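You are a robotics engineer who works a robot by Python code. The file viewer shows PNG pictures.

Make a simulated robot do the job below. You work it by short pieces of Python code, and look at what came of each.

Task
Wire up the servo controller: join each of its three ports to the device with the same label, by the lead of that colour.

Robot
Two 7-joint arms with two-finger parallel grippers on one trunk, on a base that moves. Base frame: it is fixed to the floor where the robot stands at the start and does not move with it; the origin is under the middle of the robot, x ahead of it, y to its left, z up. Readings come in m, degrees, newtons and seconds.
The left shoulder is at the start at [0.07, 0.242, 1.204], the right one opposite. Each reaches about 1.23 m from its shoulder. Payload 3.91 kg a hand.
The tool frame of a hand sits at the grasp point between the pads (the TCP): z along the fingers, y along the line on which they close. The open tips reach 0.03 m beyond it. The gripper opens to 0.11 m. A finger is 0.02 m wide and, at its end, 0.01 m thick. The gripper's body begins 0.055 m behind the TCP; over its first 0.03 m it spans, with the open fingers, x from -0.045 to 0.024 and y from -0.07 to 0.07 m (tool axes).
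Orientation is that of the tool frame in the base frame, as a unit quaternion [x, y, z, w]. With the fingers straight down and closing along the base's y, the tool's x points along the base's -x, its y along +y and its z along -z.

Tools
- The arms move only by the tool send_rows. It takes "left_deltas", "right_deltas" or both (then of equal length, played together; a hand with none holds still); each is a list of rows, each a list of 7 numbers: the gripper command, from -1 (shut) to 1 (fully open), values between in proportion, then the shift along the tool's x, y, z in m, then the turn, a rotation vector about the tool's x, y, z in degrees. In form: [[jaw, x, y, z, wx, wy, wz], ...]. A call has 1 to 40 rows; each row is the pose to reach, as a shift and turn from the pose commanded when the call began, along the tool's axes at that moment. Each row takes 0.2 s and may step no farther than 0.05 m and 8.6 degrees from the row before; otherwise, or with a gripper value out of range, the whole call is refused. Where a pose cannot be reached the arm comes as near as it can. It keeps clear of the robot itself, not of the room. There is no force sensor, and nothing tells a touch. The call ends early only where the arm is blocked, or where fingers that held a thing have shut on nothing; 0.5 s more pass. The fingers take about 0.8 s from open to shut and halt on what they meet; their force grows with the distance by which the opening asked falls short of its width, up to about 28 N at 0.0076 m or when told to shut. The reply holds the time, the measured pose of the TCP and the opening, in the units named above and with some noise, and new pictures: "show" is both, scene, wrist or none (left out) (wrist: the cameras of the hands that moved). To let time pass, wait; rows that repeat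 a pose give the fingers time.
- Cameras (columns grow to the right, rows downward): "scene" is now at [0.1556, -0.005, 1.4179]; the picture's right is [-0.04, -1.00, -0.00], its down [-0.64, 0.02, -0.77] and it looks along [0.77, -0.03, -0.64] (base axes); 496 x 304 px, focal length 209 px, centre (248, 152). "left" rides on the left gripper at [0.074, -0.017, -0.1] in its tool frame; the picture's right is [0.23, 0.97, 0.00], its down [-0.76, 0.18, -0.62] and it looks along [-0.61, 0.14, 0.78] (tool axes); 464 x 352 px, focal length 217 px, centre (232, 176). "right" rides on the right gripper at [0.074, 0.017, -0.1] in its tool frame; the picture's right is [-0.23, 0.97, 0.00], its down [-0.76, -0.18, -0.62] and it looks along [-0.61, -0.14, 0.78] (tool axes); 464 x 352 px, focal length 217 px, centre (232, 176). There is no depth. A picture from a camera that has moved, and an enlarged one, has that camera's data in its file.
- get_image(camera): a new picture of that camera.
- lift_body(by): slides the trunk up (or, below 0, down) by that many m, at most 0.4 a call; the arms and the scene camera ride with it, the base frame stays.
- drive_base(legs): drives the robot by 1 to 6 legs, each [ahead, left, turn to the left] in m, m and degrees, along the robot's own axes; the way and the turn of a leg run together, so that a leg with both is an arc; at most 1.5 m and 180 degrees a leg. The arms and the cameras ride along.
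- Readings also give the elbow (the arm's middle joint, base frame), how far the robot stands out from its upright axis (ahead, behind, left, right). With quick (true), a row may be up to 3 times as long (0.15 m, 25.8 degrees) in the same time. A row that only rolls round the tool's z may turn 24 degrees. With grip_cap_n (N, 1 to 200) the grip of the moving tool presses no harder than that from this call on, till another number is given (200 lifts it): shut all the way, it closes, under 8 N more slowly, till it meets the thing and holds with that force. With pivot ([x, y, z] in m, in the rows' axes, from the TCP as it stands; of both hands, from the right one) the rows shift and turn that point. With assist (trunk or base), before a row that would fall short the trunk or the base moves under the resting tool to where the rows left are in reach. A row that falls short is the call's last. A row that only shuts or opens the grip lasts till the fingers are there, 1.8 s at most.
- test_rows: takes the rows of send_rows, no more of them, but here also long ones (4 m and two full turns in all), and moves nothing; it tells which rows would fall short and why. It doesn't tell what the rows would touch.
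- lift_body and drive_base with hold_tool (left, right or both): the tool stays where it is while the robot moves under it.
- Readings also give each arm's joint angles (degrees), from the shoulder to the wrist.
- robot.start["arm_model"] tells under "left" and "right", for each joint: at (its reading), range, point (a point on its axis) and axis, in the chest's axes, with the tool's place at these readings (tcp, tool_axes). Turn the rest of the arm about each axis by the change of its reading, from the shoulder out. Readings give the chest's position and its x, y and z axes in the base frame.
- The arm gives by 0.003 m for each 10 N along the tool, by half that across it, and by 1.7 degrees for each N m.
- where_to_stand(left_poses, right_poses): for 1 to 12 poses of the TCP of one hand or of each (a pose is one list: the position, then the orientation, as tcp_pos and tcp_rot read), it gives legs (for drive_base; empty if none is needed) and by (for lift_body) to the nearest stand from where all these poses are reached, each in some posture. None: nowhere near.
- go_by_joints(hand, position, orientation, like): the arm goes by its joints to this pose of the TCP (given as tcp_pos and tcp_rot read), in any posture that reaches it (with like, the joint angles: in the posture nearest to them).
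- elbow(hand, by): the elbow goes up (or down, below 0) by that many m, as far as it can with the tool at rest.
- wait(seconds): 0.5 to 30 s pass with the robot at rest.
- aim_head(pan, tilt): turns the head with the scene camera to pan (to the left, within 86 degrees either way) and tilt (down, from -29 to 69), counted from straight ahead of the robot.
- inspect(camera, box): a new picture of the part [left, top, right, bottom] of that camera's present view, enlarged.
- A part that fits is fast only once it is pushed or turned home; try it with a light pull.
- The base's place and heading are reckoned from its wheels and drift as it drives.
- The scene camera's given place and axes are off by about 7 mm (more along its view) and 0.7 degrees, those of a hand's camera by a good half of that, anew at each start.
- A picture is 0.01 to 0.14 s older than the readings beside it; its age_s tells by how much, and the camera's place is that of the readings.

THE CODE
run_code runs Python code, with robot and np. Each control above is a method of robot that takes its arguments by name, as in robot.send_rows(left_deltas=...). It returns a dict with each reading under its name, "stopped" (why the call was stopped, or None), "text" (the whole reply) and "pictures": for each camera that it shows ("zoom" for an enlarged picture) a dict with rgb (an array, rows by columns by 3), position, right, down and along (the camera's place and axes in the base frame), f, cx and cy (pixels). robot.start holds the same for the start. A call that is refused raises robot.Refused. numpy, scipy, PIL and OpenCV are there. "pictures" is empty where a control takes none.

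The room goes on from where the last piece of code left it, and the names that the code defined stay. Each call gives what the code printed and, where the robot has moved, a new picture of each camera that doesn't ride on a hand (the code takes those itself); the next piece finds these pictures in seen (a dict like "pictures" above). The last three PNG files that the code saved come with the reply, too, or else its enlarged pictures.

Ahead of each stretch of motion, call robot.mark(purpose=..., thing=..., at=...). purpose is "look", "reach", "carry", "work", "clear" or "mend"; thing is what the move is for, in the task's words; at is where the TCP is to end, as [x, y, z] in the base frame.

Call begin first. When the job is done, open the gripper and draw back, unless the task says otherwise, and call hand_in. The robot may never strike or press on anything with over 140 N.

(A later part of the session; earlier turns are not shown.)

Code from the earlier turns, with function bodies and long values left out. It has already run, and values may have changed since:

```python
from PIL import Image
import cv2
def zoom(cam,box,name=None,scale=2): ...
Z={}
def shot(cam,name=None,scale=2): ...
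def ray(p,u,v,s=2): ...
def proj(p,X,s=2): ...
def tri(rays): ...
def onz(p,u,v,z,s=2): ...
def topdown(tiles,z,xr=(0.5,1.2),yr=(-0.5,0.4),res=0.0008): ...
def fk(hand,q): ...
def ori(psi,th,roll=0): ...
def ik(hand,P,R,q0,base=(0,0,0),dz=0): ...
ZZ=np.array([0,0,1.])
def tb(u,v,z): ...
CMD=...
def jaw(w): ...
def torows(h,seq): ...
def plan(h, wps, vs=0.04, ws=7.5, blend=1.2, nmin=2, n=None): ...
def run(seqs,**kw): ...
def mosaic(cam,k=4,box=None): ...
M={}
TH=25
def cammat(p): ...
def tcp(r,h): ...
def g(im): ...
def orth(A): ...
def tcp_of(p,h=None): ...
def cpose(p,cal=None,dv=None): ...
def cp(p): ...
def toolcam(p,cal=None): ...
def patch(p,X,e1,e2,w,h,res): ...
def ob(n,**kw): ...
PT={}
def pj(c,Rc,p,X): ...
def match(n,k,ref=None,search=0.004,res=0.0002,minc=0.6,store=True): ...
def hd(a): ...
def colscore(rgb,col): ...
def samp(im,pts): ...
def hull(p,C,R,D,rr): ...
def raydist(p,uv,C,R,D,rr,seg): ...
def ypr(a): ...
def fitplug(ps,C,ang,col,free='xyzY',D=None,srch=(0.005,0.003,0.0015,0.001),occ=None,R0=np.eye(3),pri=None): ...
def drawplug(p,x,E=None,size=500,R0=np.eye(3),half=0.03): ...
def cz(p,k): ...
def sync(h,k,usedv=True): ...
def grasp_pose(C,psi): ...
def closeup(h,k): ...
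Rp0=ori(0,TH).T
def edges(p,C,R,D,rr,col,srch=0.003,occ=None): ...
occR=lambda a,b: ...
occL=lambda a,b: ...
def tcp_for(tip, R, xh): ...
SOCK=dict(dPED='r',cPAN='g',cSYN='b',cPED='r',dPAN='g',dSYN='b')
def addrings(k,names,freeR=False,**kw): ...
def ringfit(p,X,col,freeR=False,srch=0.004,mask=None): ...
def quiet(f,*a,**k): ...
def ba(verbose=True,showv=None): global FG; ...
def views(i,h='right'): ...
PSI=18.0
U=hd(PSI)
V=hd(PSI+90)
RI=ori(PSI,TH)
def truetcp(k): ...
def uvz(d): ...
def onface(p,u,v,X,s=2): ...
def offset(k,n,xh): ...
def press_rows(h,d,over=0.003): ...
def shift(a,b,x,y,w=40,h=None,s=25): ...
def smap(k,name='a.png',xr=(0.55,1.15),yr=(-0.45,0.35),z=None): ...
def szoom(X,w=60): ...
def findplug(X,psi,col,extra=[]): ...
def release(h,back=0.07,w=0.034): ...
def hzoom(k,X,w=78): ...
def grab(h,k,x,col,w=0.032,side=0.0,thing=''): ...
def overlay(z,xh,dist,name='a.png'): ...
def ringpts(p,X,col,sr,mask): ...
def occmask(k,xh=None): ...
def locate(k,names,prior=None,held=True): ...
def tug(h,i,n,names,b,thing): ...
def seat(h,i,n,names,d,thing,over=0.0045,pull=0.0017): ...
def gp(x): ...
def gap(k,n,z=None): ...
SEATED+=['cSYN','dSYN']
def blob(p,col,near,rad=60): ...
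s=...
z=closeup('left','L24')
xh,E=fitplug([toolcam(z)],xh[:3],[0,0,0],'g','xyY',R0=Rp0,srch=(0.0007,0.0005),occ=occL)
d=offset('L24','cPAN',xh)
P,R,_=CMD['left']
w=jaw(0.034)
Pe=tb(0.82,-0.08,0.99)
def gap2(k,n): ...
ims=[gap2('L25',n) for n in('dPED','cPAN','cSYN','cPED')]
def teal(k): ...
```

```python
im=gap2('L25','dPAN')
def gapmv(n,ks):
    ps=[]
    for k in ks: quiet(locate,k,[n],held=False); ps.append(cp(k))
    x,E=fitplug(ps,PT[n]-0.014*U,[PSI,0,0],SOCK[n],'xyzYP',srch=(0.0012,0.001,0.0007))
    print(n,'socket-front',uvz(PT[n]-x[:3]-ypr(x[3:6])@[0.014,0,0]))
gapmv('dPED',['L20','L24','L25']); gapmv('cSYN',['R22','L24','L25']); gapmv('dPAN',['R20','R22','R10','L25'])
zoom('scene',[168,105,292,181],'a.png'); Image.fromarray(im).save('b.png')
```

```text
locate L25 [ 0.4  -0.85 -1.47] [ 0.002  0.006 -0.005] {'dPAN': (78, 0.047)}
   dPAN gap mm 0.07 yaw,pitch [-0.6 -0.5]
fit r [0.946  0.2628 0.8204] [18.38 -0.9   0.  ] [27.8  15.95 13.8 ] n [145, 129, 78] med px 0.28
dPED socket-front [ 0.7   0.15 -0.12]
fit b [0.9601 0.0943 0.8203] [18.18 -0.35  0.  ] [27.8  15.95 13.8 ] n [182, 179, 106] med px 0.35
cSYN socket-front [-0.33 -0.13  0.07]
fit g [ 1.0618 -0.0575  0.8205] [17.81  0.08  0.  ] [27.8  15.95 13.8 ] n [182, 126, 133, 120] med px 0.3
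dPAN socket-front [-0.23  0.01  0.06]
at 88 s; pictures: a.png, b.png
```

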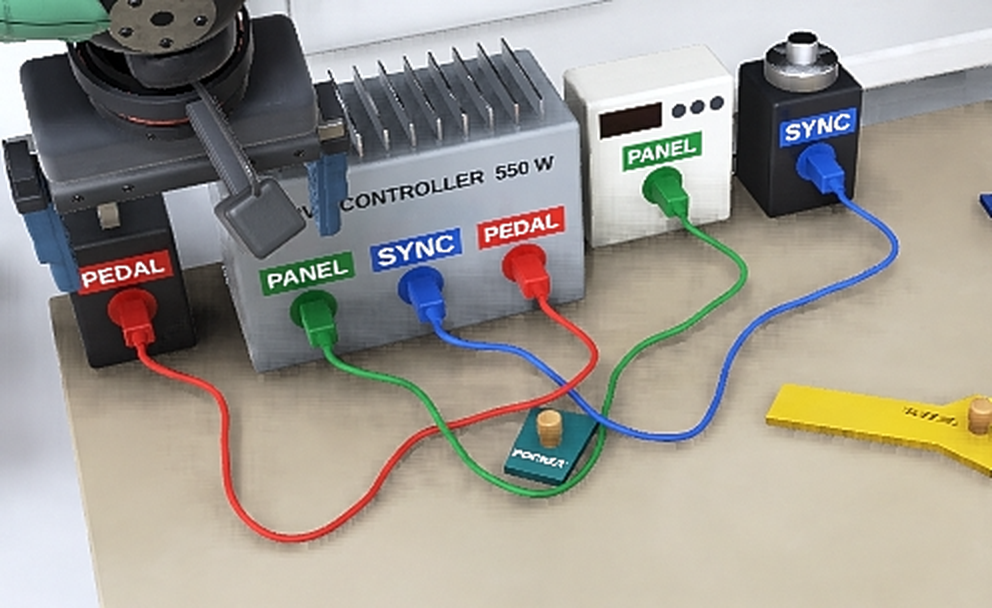

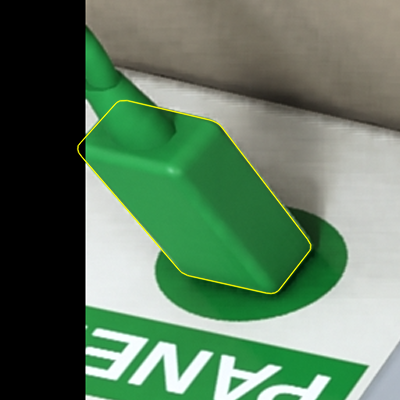

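```python
def labeloff(T,p,X,res=0.0001,w=0.023,h=0.0055,s=0.004):
    I=patch(p,X+0.0245*ZZ,-V,-ZZ,w+s,h+s,res); c=cv2.matchTemplate(I[...,1],T[...,1],cv2.TM_CCOEFF_NORMED); j,i=np.unravel_index(c.argmax(),c.shape)
    return -V*(i-(c.shape[1]-1)/2)*res-ZZ*(j-(c.shape[0]-1)/2)*res,c.max()
TT={}
for n,k in(('cPED','R4'),('dPED','L0'),('dSYN','R4'),('cSYN','R0')):
    X=ringfit(cp(k),PT[n],SOCK[n],True); print(n,k,X[2:]); TT[n]=patch(cp(k),X[0]+0.0245*ZZ,-V,-ZZ,0.023,0.0055,0.0001)
for k in('L0','L1','L4'):
    X=ringfit(cp(k),PT['dPED'],'r',True)[0]; o,c=labeloff(TT['cPED'],cp(k),X); print('label vs ring',k,uvz(o),c)
def gapt(n,ks,T):
    ps=[]
    for k in ks:
        p=cp(k); o,c=labeloff(T,p,PT[n]); p['position']=p['position']-o
        x,E=quiet(fitplug,[p],PT[n]-0.014*U,[PSI,0,0],SOCK[n],'xyzYP',srch=(0.0012,0.001,0.0007),pri=dict(x=0.0003,y=0.0003,z=0.0003))
        F=x[:3]+ypr(x[3:6])@[0.014,0,0]; v=F-p['position']; v/=np.linalg.norm(v)
        a=np.linalg.lstsq(np.c_[U,v],PT[n]-F,rcond=None)[0]
        print(' ',n,k,'label',uvz(o),round(float(c),2),'gap',round(a[0]*1e3,2),'yaw,pitch',(x[3:5]-[PSI,0]).round(1),'ray',uvz(v/1e3))
        if c>0.6: ps.append(p)
    x,E=quiet(fitplug,ps,PT[n]-0.014*U,[PSI,0,0],SOCK[n],'xyzYP',srch=(0.0012,0.001,0.0007))
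    print(n,'socket-front',uvz(PT[n]-x[:3]-ypr(x[3:6])@[0.014,0,0]),(x[3:5]-[PSI,0]).round(1))
gapt('dPED',['L13','L20','L24','L24q','L25'],TT['cPED']); gapt('cPED',['L24','L25'],TT['cPED']); gapt('dSYN',['R22','R25'],TT['dSYN']); gapt('cSYN',['R22','L24','L25'],TT['dSYN'])
```

```text
cPED R4 (120, 14.11, 0.016)
dPED L0 (30, 14.24, 0.024)
dSYN R4 (120, 14.11, 0.033)
cSYN R0 (120, 14.08, 0.044)
label vs ring L0 [ 0.   0.1 -0.1] 0.90414697
label vs ring L1 [ 0.   0.  -0.1] 0.9086646
label vs ring L4 [ 0.   0.1 -0.2] 0.90926194
  dPED L13 label [-0.  -0.7  0.1] 0.94 gap 0.42 yaw,pitch [ 0.6 -0.2] ray [ 0.76  0.07 -0.65]
  dPED L20 label [ 0.   0.  -0.2] 0.66 gap 0.36 yaw,pitch [-0.1 -0.6] ray [ 0.69  0.65 -0.31]
  dPED L24 label [-0.  -0.8 -0.1] 0.62 gap 0.09 yaw,pitch [ 0.1 -1.7] ray [ 0.8   0.48 -0.36]
  dPED L24q label [ 0.   0.1 -0.1] 0.98 gap -0.05 yaw,pitch [-0.7 -1.9] ray [ 0.77  0.51 -0.38]
  dPED L25 label [-0.  -0.9 -0.6] 0.96 gap 0.41 yaw,pitch [ 0.5 -1.9] ray [ 0.77  0.14 -0.62]
dPED socket-front [ 0.64  0.15 -0.27] [ 0.4 -1. ]
  cPED L24 label [ 0.   0.6 -0.3] 0.87 gap -0.47 yaw,pitch [-0.1 -0.1] ray [ 0.73 -0.54 -0.41]
  cPED L25 label [-0.  -0.6 -0.3] 0.97 gap -0.04 yaw,pitch [-0.8  0.2] ray [ 0.65 -0.47 -0.61]
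cPED socket-front [-0.05  0.02 -0.24] [-1.5  0.7]
  dSYN R22 label [0.  1.4 0. ] 0.97 gap 0.14 yaw,pitch [-1.9 -0.5] ray [ 0.62 -0.74 -0.26]
  dSYN R25 label [ 0.   0.  -0.2] 0.97 gap -0.09 yaw,pitch [-0.1 -0.7] ray [ 0.85  0.17 -0.51]
dSYN socket-front [ 0.06 -0.03 -0.28] [-0.4 -0.6]
  cSYN R22 label [-0.  -2.1 -0.2] 0.94 gap -0.81 yaw,pitch [ 0. -1.] ray [ 0.85  0.27 -0.45]
  cSYN L24 label [ 0.   0.  -0.3] 0.95 gap -1.02 yaw,pitch [ 1.  -1.3] ray [ 0.84 -0.27 -0.47]
  cSYN L25 label [-0.  -0.8 -0.6] 0.96 gap -0.19 yaw,pitch [-0.5 -0.5] ray [ 0.69 -0.32 -0.65]
cSYN socket-front [-0.49 -0.15 -0.16] [ 0.4 -0.2]
at 88 s; pictures: none, as the robot has not moved
```

```python
locate('L25',['dPED','cPAN','cSYN','cPED'],held=False); sync('left','L25')
xh[:6]=[-0.0003,0,0.0268,0,0,0]
Pg=tcp_for(PT['dPED']-0.0006*U,RI,xh); w=jaw(0.032)
robot.mark(purpose='mend',thing='red plug in the PEDAL device, perhaps not quite home',at=Pg.tolist())
r=run({'left':plan('left',[(Pg-0.055*RI[:,2]-0.005*U,RI,w),(Pg,RI,w)],vs=0.027)})
views(26,'left'); locate('L26',['dPED','cPAN'],held=False)
z=closeup('left','L26'); Z['L26']=z
xo,E=fitplug([toolcam(z)],xh[:3],[0,0,0],'r','xy',R0=Rp0,srch=(0.0012,0.0012,0.001))
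xo,E=fitplug([toolcam(z)],xo[:3],[0,0,0],'r','xyzYPR',R0=Rp0,srch=(0.001,0.0007))
offset('L26','dPED',xo)
Image.fromarray(drawplug(toolcam(z),xo,E[0],800,Rp0,0.024)).save('c.png')
```

```text
locate L25 [-0.24  0.21 -0.75] [ 0.024  0.012 -0.069] {'dPED': (40, 0.076), 'cPAN': (84, 0.059), 'cSYN': (77, 0.063), 'cPED': (77, 0.06)}
sync left [-1.26  0.2  -0.04] [-0.37 -0.21  0.11]
left rows 10 t 90.7 pos [0.934  0.2601 0.844 ] err mm [-1.0338  0.6189 -0.6887] deg [-0.03  0.08  0.15] w 0.0322 q [93.6, 38.9, -114.6, 88.5, -113.3, 59.8, -101.4]
locate L26 [ 0.41 -0.81 -0.48] [ 0.015 -0.004 -0.014] {'dPED': (60, 0.06), 'cPAN': (75, 0.029)}
fit r [ 0.0003 -0.0005  0.0268] [0. 0. 0.] [27.8  15.95 13.8 ] n [207] med px 0.69
fit r [ 0.0002 -0.0005  0.0272] [ 0.43 -1.71 -0.48] [27.8  15.95 13.8 ] n [205] med px 0.2
socket-front [ 0.62  0.06 -0.11] plug ypr [18.66 -1.52 -0.44]
at 91 s; pictures: scene, a.png, b.png, c.png
```

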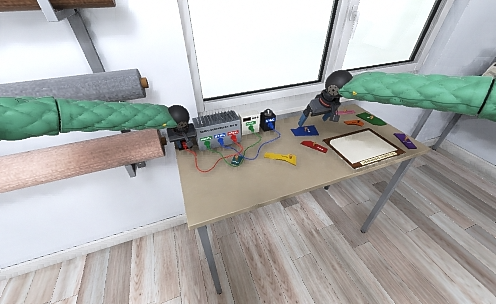

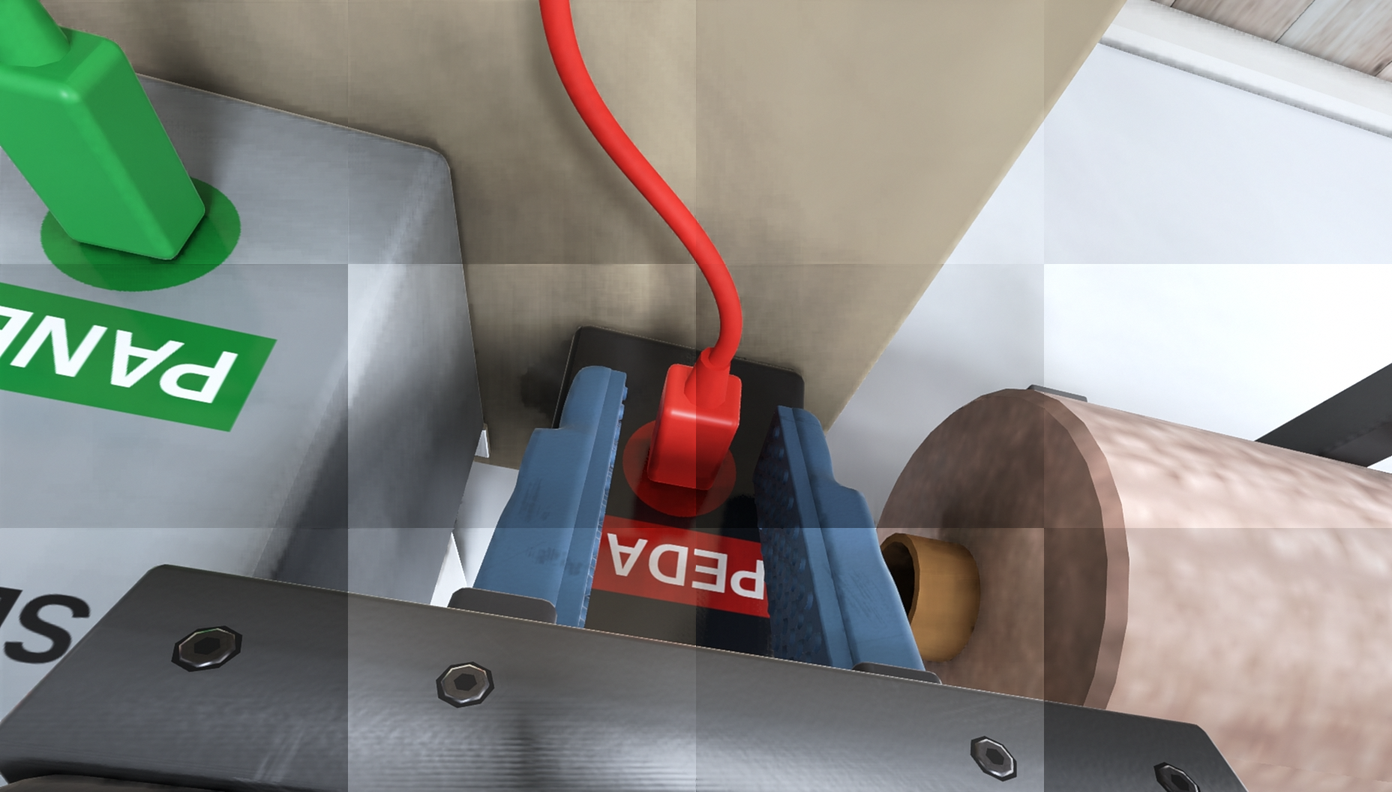

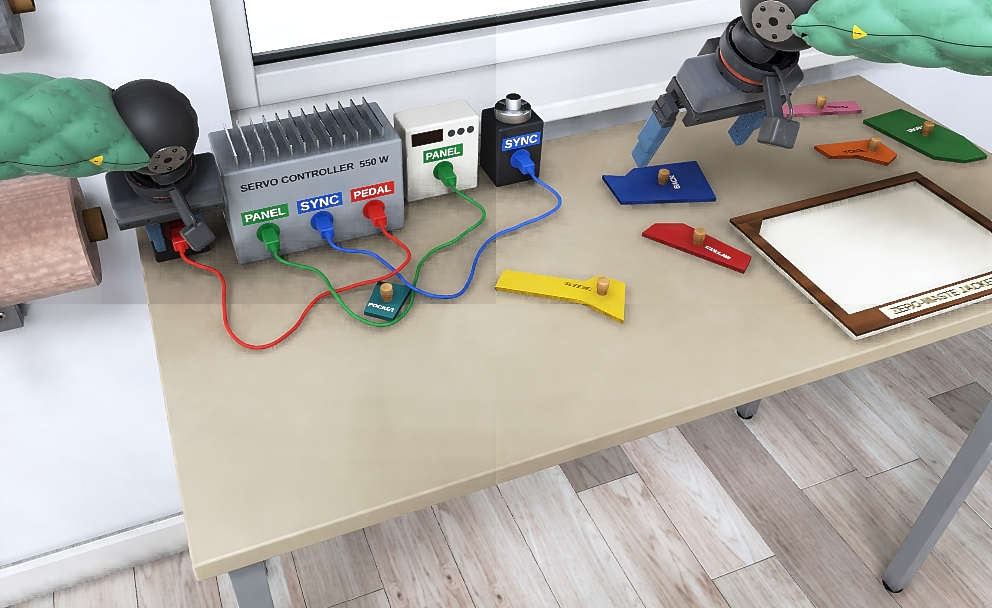

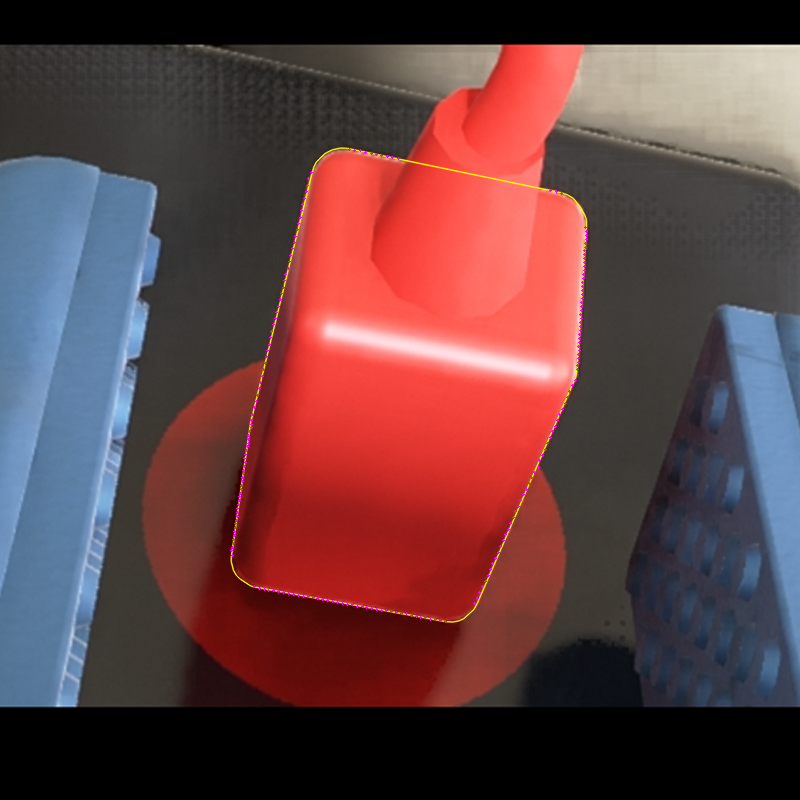

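```python
P,R,_=CMD['left']; P=P+R[:,1]*(xo[1]+0.0002); xh=xo.copy(); xh[1]=-0.0002
robot.mark(purpose='work',thing='press the red plug home in the PEDAL device',at=(P+0.001*U).tolist())
r=run({'left':[(P,R,-1),(P,R,-1),(P+0.003*U,R,-1),(P+0.0055*U,R,-1),(P+0.0075*U,R,-1)]})
k='L26p'; M[k]=mosaic('left',4,[0,0,464,260]); locate(k,['dPED','cPAN'],'L26')
z=closeup('left',k); Z[k]=z; x,E=fitplug([toolcam(z)],xh[:3],xh[3:6],'r','xyY',R0=Rp0,srch=(0.001,0.0007,0.0005),occ=occL)
offset(k,'dPED',x); print('hand moved',uvz(truetcp(k)[0]-truetcp('L26')[0]))
print('label',shift(M['L26'],M[k],915,760,35,30,15),'plug',shift(Z['L26'],z,285,80,35,45,15))
Image.fromarray(np.hstack([M['L26']['rgb'][450:880,700:1150],M[k]['rgb'][450:880,700:1150]])).resize((1350,645),Image.LANCZOS).save('a.png')
```

```text
left rows 5 t 92.1 pos [0.936  0.2593 0.8453] err mm [-6.245  -2.2577  0.6113] deg [-0.18  1.01  0.15] w 0.0152 q [93.4, 38.6, -114.4, 87.5, -111.8, 60.0, -102.8]
locate L26p [-1.63  0.42 -0.59] [ 0.013  0.001 -0.005] {'dPED': (7, 0.058), 'cPAN': (75, 0.025)}
fit r [-0.0007 -0.0001  0.0272] [-0.28 -1.71 -0.48] [27.8  15.95 13.8 ] n [126] med px 0.3
socket-front [-0.7   0.07  0.27] plug ypr [17.82 -0.54 -0.28]
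hand moved [ 0.9  -0.24 -0.32]
label (1.18, 2.33, 0.96) plug (3.69, 8.6, 0.99)
at 92 s; pictures: scene, a.png
```

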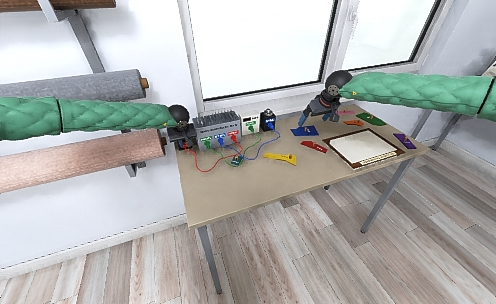

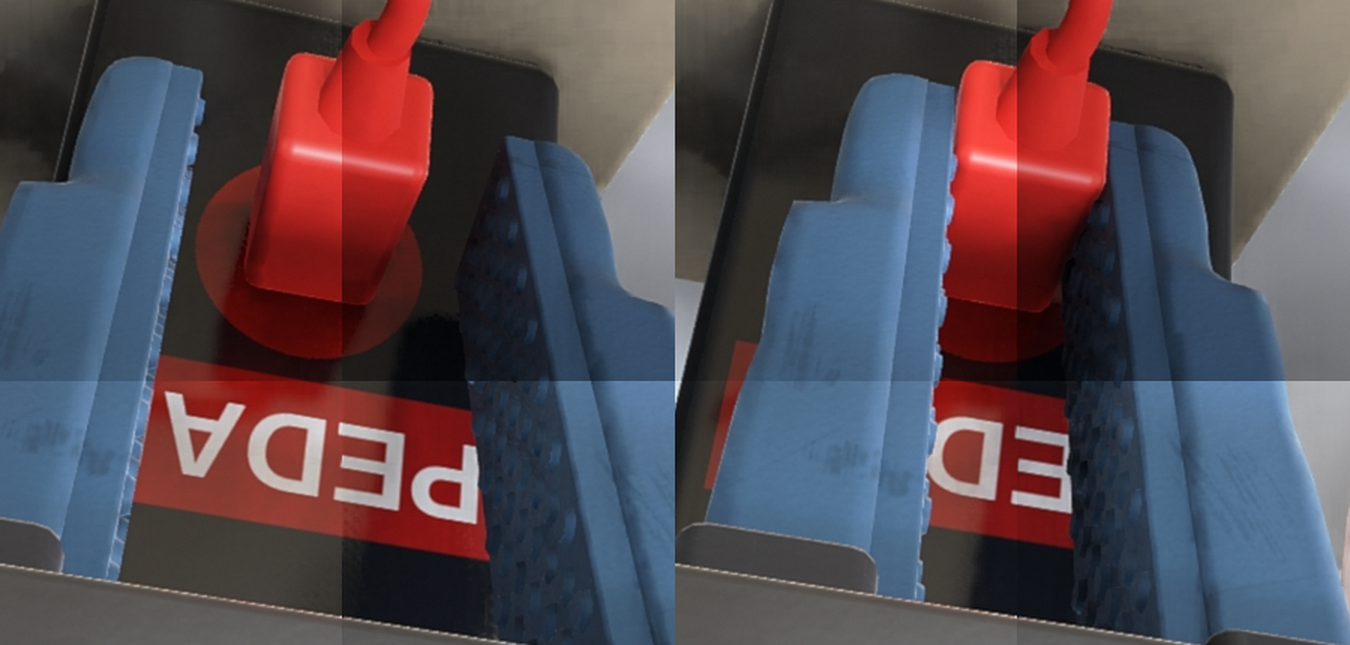

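```python
xh=x
tug('left',26,'dPED',['cPAN','dPED'],0.0066+0.002,'red plug in the PEDAL device')
```

```text
left rows 2 t 92.7 pos [0.9355 0.2592 0.8448] err mm [1.434  0.2999 0.1113] deg [0.06 0.2  0.18] w 0.0152 q [93.5, 38.9, -114.5, 88.5, -113.4, 59.9, -101.5]
locate L26q [-0.4  -0.96 -0.56] [-0.007  0.002 -0.003] {'cPAN': (74, 0.03), 'dPED': (6, 0.034)}
socket-front [-0.82  0.18  0.13] plug ypr [17.91 -1.44 -0.34]
label shift px (-0.46, 0.72, 0.98)
at 93 s; pictures: scene, a.png, b.png
```

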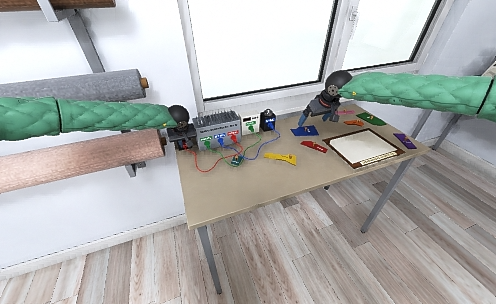

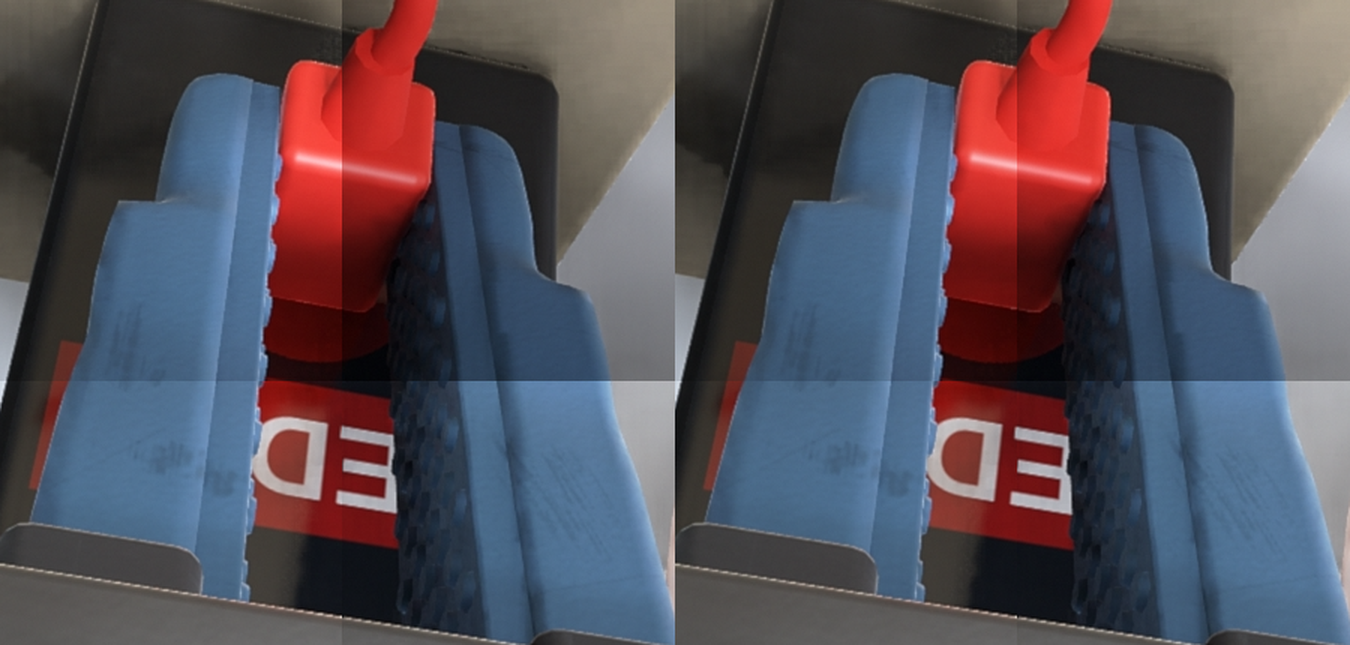

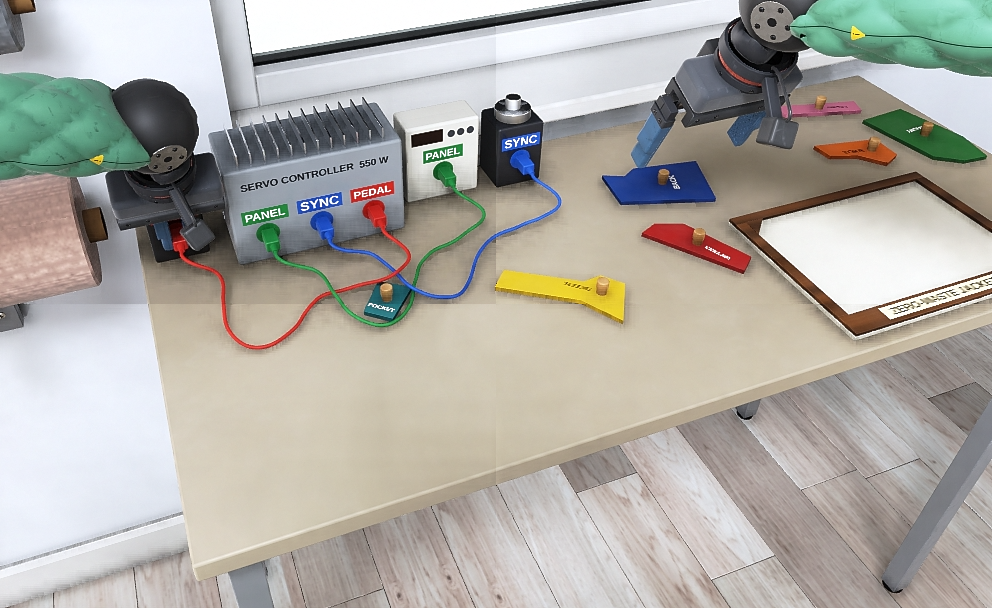

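```python
r=release('left')
M['L27']=mosaic('left',4,[0,0,464,260]); Image.fromarray(M['L27']['rgb']).resize((1392,792),Image.LANCZOS).save('a.png')
def gap3(k,n,live=False):
    # ring and plug fitted in one picture; ring radius left free to cancel edge bias
    quiet(locate,k,[n],held=False); p=cp(hzoom(k,PT[n]-0.01*U)) if live else cp(k)
    x,E=quiet(fitplug,[p],PT[n]-0.014*U,[PSI,0,0],SOCK[n],'xyzYPR',srch=(0.0012,0.001,0.0007),pri=dict(x=0.001,y=0.001,z=0.001))
    F=x[:3]+ypr(x[3:6])@[0.014,0,0]; v=F-p['position']; v/=np.linalg.norm(v)
    a=np.linalg.lstsq(np.c_[U,v],PT[n]-F,rcond=None)[0]
    print(n,k,'gap',round(a[0]*1e3,2),'direct',uvz(PT[n]-F),'ypr',(x[3:6]-[PSI,0,0]).round(1),'dist',round(np.linalg.norm(F-p['position']),2))
for k in('L13','L25','L26','L27'): gap3(k,'dPED')
gap3('L27','dPED',True)
for k in('L25','L26','L27'): gap3(k,'cPAN')
for k in('R22','R22q','L24','L24q','L25'): gap3(k,'cSYN')
for k in('L24','L25'): gap3(k,'cPED')
for k in('R10','R20','R22','L25'): gap3(k,'dPAN')
for k in('R22','R25'): gap3(k,'dSYN')
```

```text
left rows 5 t 94.4 pos [0.897  0.2447 0.9095] err mm [ 0.58   -1.9682  1.3697] deg [0.08 0.09 0.18] w 0.0342 q [97.8, 41.9, -113.1, 96.6, -112.6, 65.3, -98.9]
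dPED L13 gap 0.66 direct [ 0.71  0.04 -0.03] ypr [ 0.7  0.1 -0.8] dist 0.23
dPED L25 gap 0.54 direct [ 0.63  0.01 -0.08] ypr [ 0.6 -1.4 -1.1] dist 0.37
dPED L26 gap 0.31 direct [ 0.32  0.05 -0.  ] ypr [ 0.6 -1.5 -0.5] dist 0.16
dPED L27 gap 0.25 direct [ 0.27 -0.04 -0.03] ypr [ 0.2 -0.2 -0.8] dist 0.23
dPED L27 gap 0.13 direct [ 0.02 -0.08  0.09] ypr [ 0.2 -0.5 -0.5] dist 0.23
cPAN L25 gap 0.15 direct [0.11 0.07 0.03] ypr [-0.  -0.4 -0.6] dist 0.34
cPAN L26 gap -0.02 direct [-0.35  0.31  0.28] ypr [ 1.2 -1.1  0.2] dist 0.15
cPAN L27 gap 0.15 direct [-0.26  0.3   0.42] ypr [-0.7  0.4 -1.2] dist 0.22
cSYN R22 gap -0.28 direct [-1.7  -0.56  0.67] ypr [-0.2 -1.2  0.4] dist 0.18
cSYN R22q gap -0.32 direct [-1.51 -0.53  0.64] ypr [-0.3 -1.6  0.4] dist 0.16
cSYN L24 gap -0.71 direct [-3.05  0.61  1.38] ypr [ 1.3 -1.7  0.5] dist 0.19
cSYN L24q gap -0.44 direct [-1.1   0.16  0.45] ypr [ 0.2 -1.5 -0. ] dist 0.17
cSYN L25 gap 0.05 direct [ 0.15 -0.1  -0.07] ypr [-0.6 -0.2  0.3] dist 0.35
cPED L24 gap -0.45 direct [-1.96  1.14  0.81] ypr [ 0.6 -0.6  0.2] dist 0.21
cPED L25 gap -0.02 direct [-0.14  0.05  0.15] ypr [-0.9  0.3 -0.5] dist 0.38
dPAN R10 gap 0.07 direct [-0.41  0.46  0.35] ypr [-1.2  0.5 -2.4] dist 0.23
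dPAN R20 gap -0.32 direct [-1.66 -0.73  0.67] ypr [-0.4 -0.5  1.1] dist 0.2
dPAN R22 gap -0.2 direct [-0.9   0.45  0.27] ypr [-0.1 -0.1  0.9] dist 0.25
dPAN L25 gap 0.0 direct [-0.38  0.37  0.3 ] ypr [-0.3  0.3  1.8] dist 0.47
dSYN R22 gap -0.42 direct [-0.94  0.7  -0.01] ypr [ 3.3 -1.7  1.9] dist 0.31
dSYN R25 gap 0.19 direct [ 0.24 -0.1  -0.07] ypr [-0.2 -1.  -1.9] dist 0.4
at 94 s; pictures: scene, a.png
```

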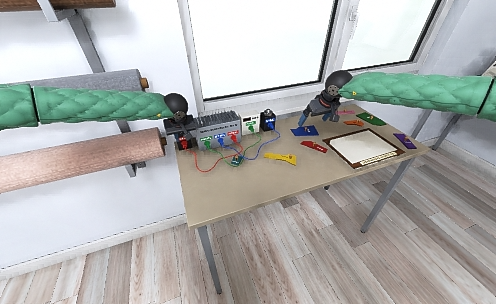

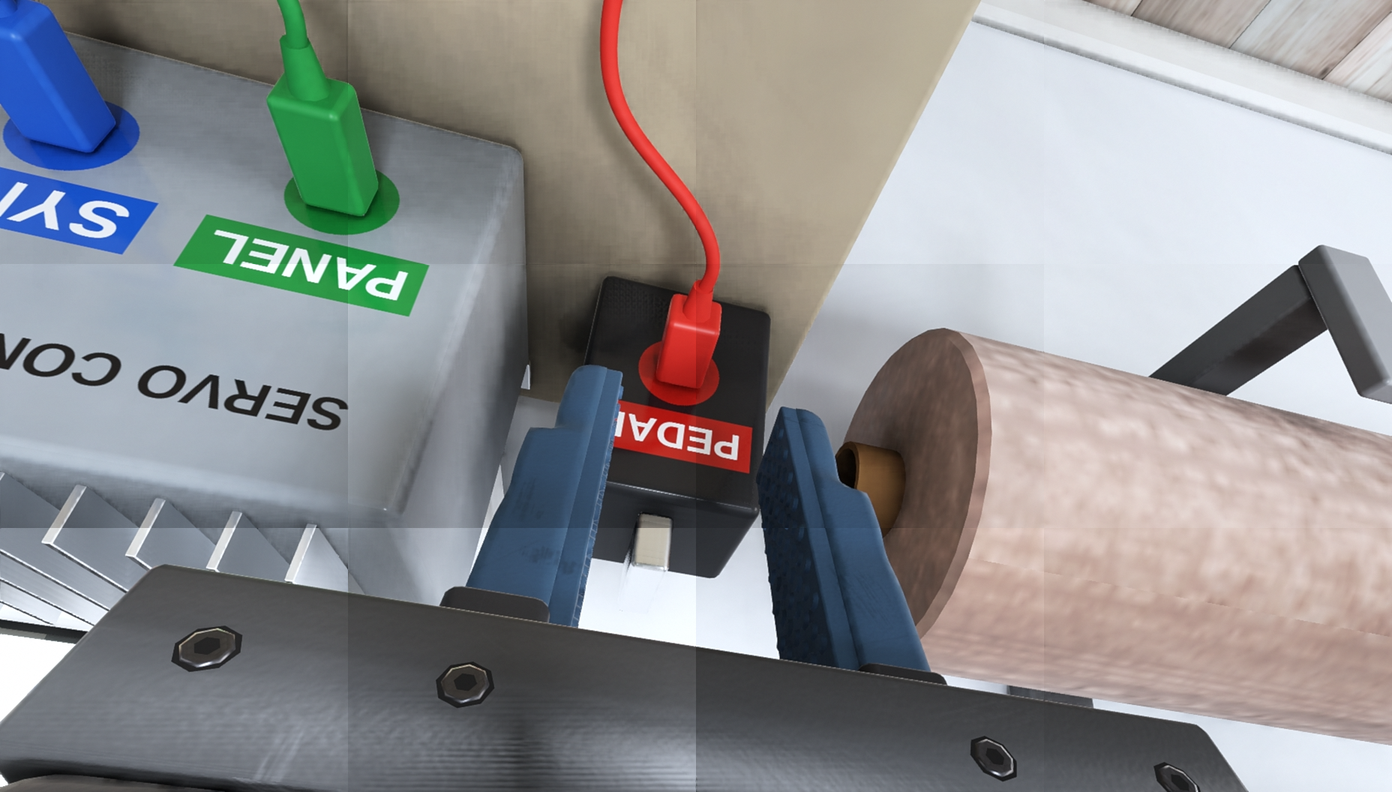

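```python
Pe=tb(0.82,-0.04,0.98)
robot.mark(purpose='clear',thing='the wired servo controller',at=Pe.tolist())
r=run({'left':plan('left',[(Pe,RI,1.0)],vs=0.035)})
views(28,'left')
for n in('dPED','cPAN','cSYN','cPED'): gap3('L28',n)
teal('S28')
zoom('scene',[168,105,292,181],'c.png');
```

```text
left rows 6 t 96.1 pos [0.792  0.2143 0.9807] err mm [-0.227  -1.0517  0.7   ] deg [ 0.25 -0.11  0.08] w 0.1101 q [103.5, 46.3, -111.8, 113.0, -112.6, 73.6, -90.2]
dPED L28 gap 0.21 direct [ 0.4   0.02 -0.15] ypr [-0.3 -0.9 -1.9] dist 0.36
cPAN L28 gap 0.09 direct [0.02 0.13 0.02] ypr [-0.3 -0.6 -0.9] dist 0.34
cSYN L28 gap 0.07 direct [-0.16  0.07  0.25] ypr [-0.9  0.2 -0.4] dist 0.36
cPED L28 gap 0.04 direct [-0.71  0.64  0.7 ] ypr [-1.2  0.7 -0.6] dist 0.39
S28 teal: match, turn deg, shift mm (np.float32(0.87452), np.int64(-8), np.float64(8.35224520712844))
at 96 s; pictures: scene, a.png, b.png, c.png
```

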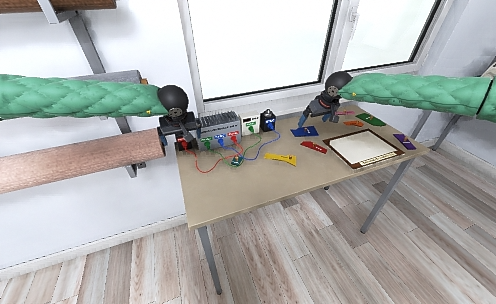

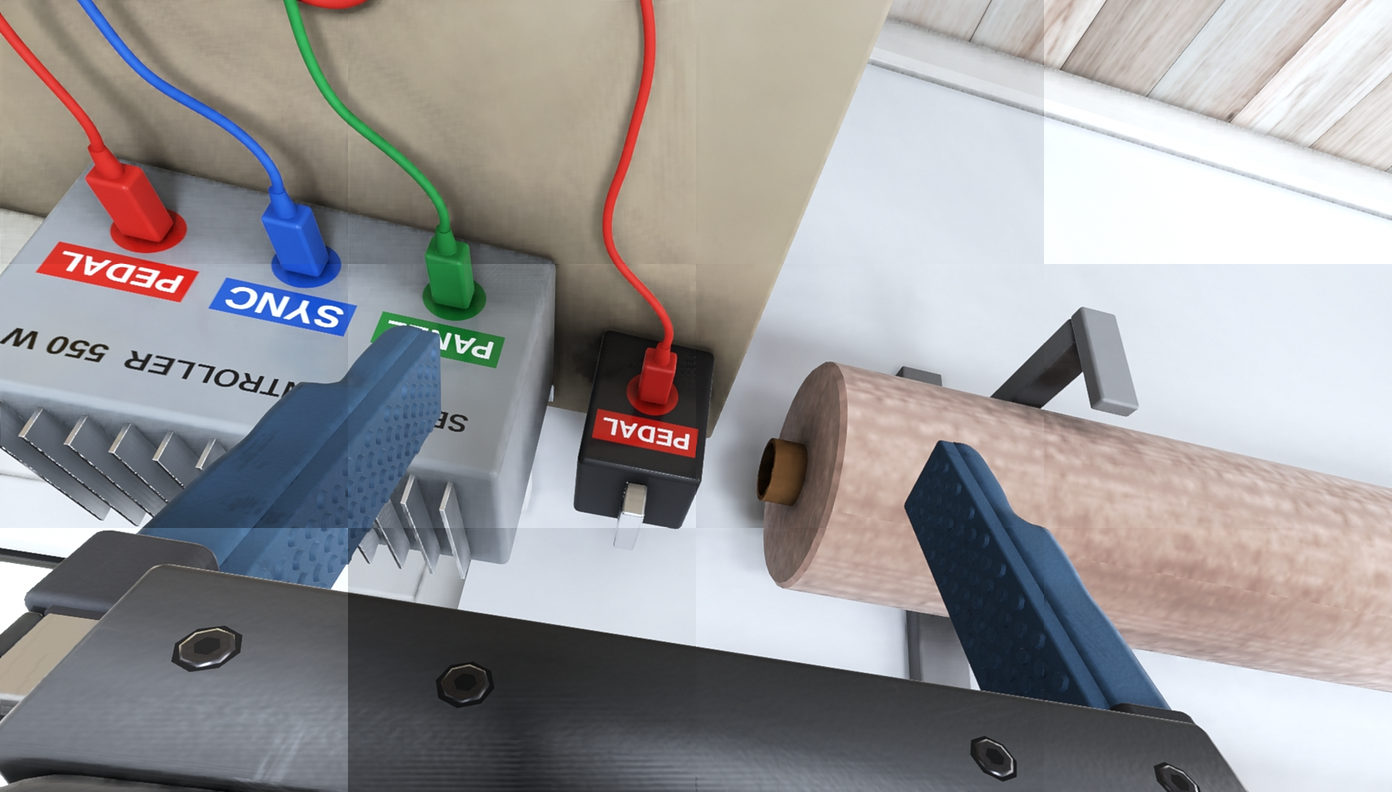

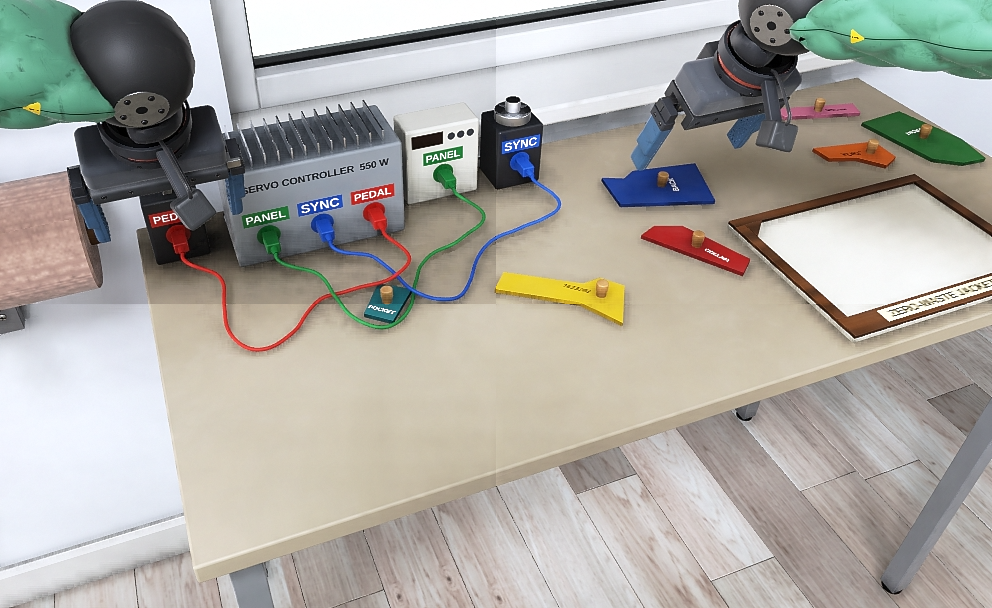

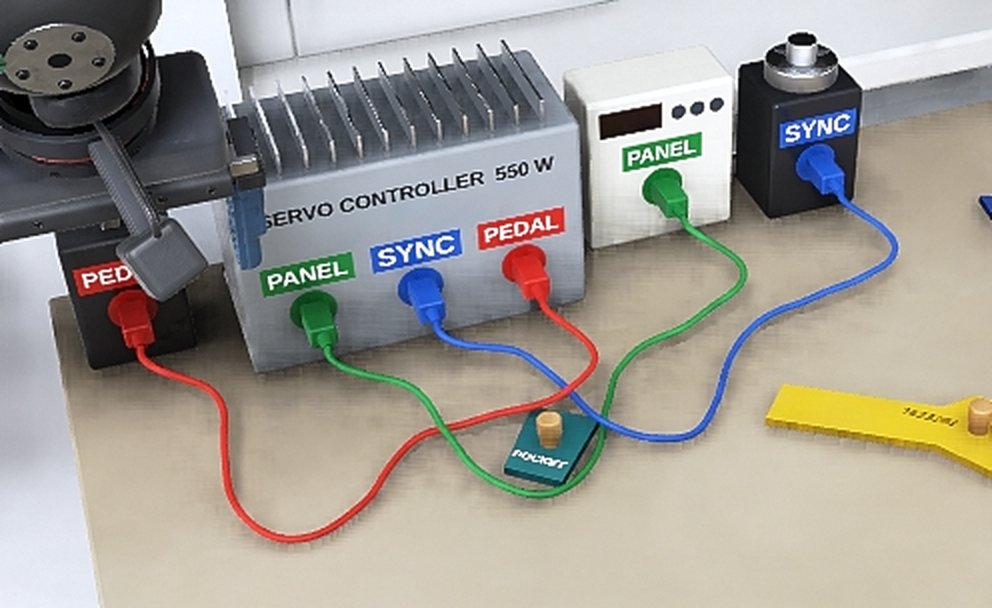

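Request:
hand_in()

```text
Handed in.
```

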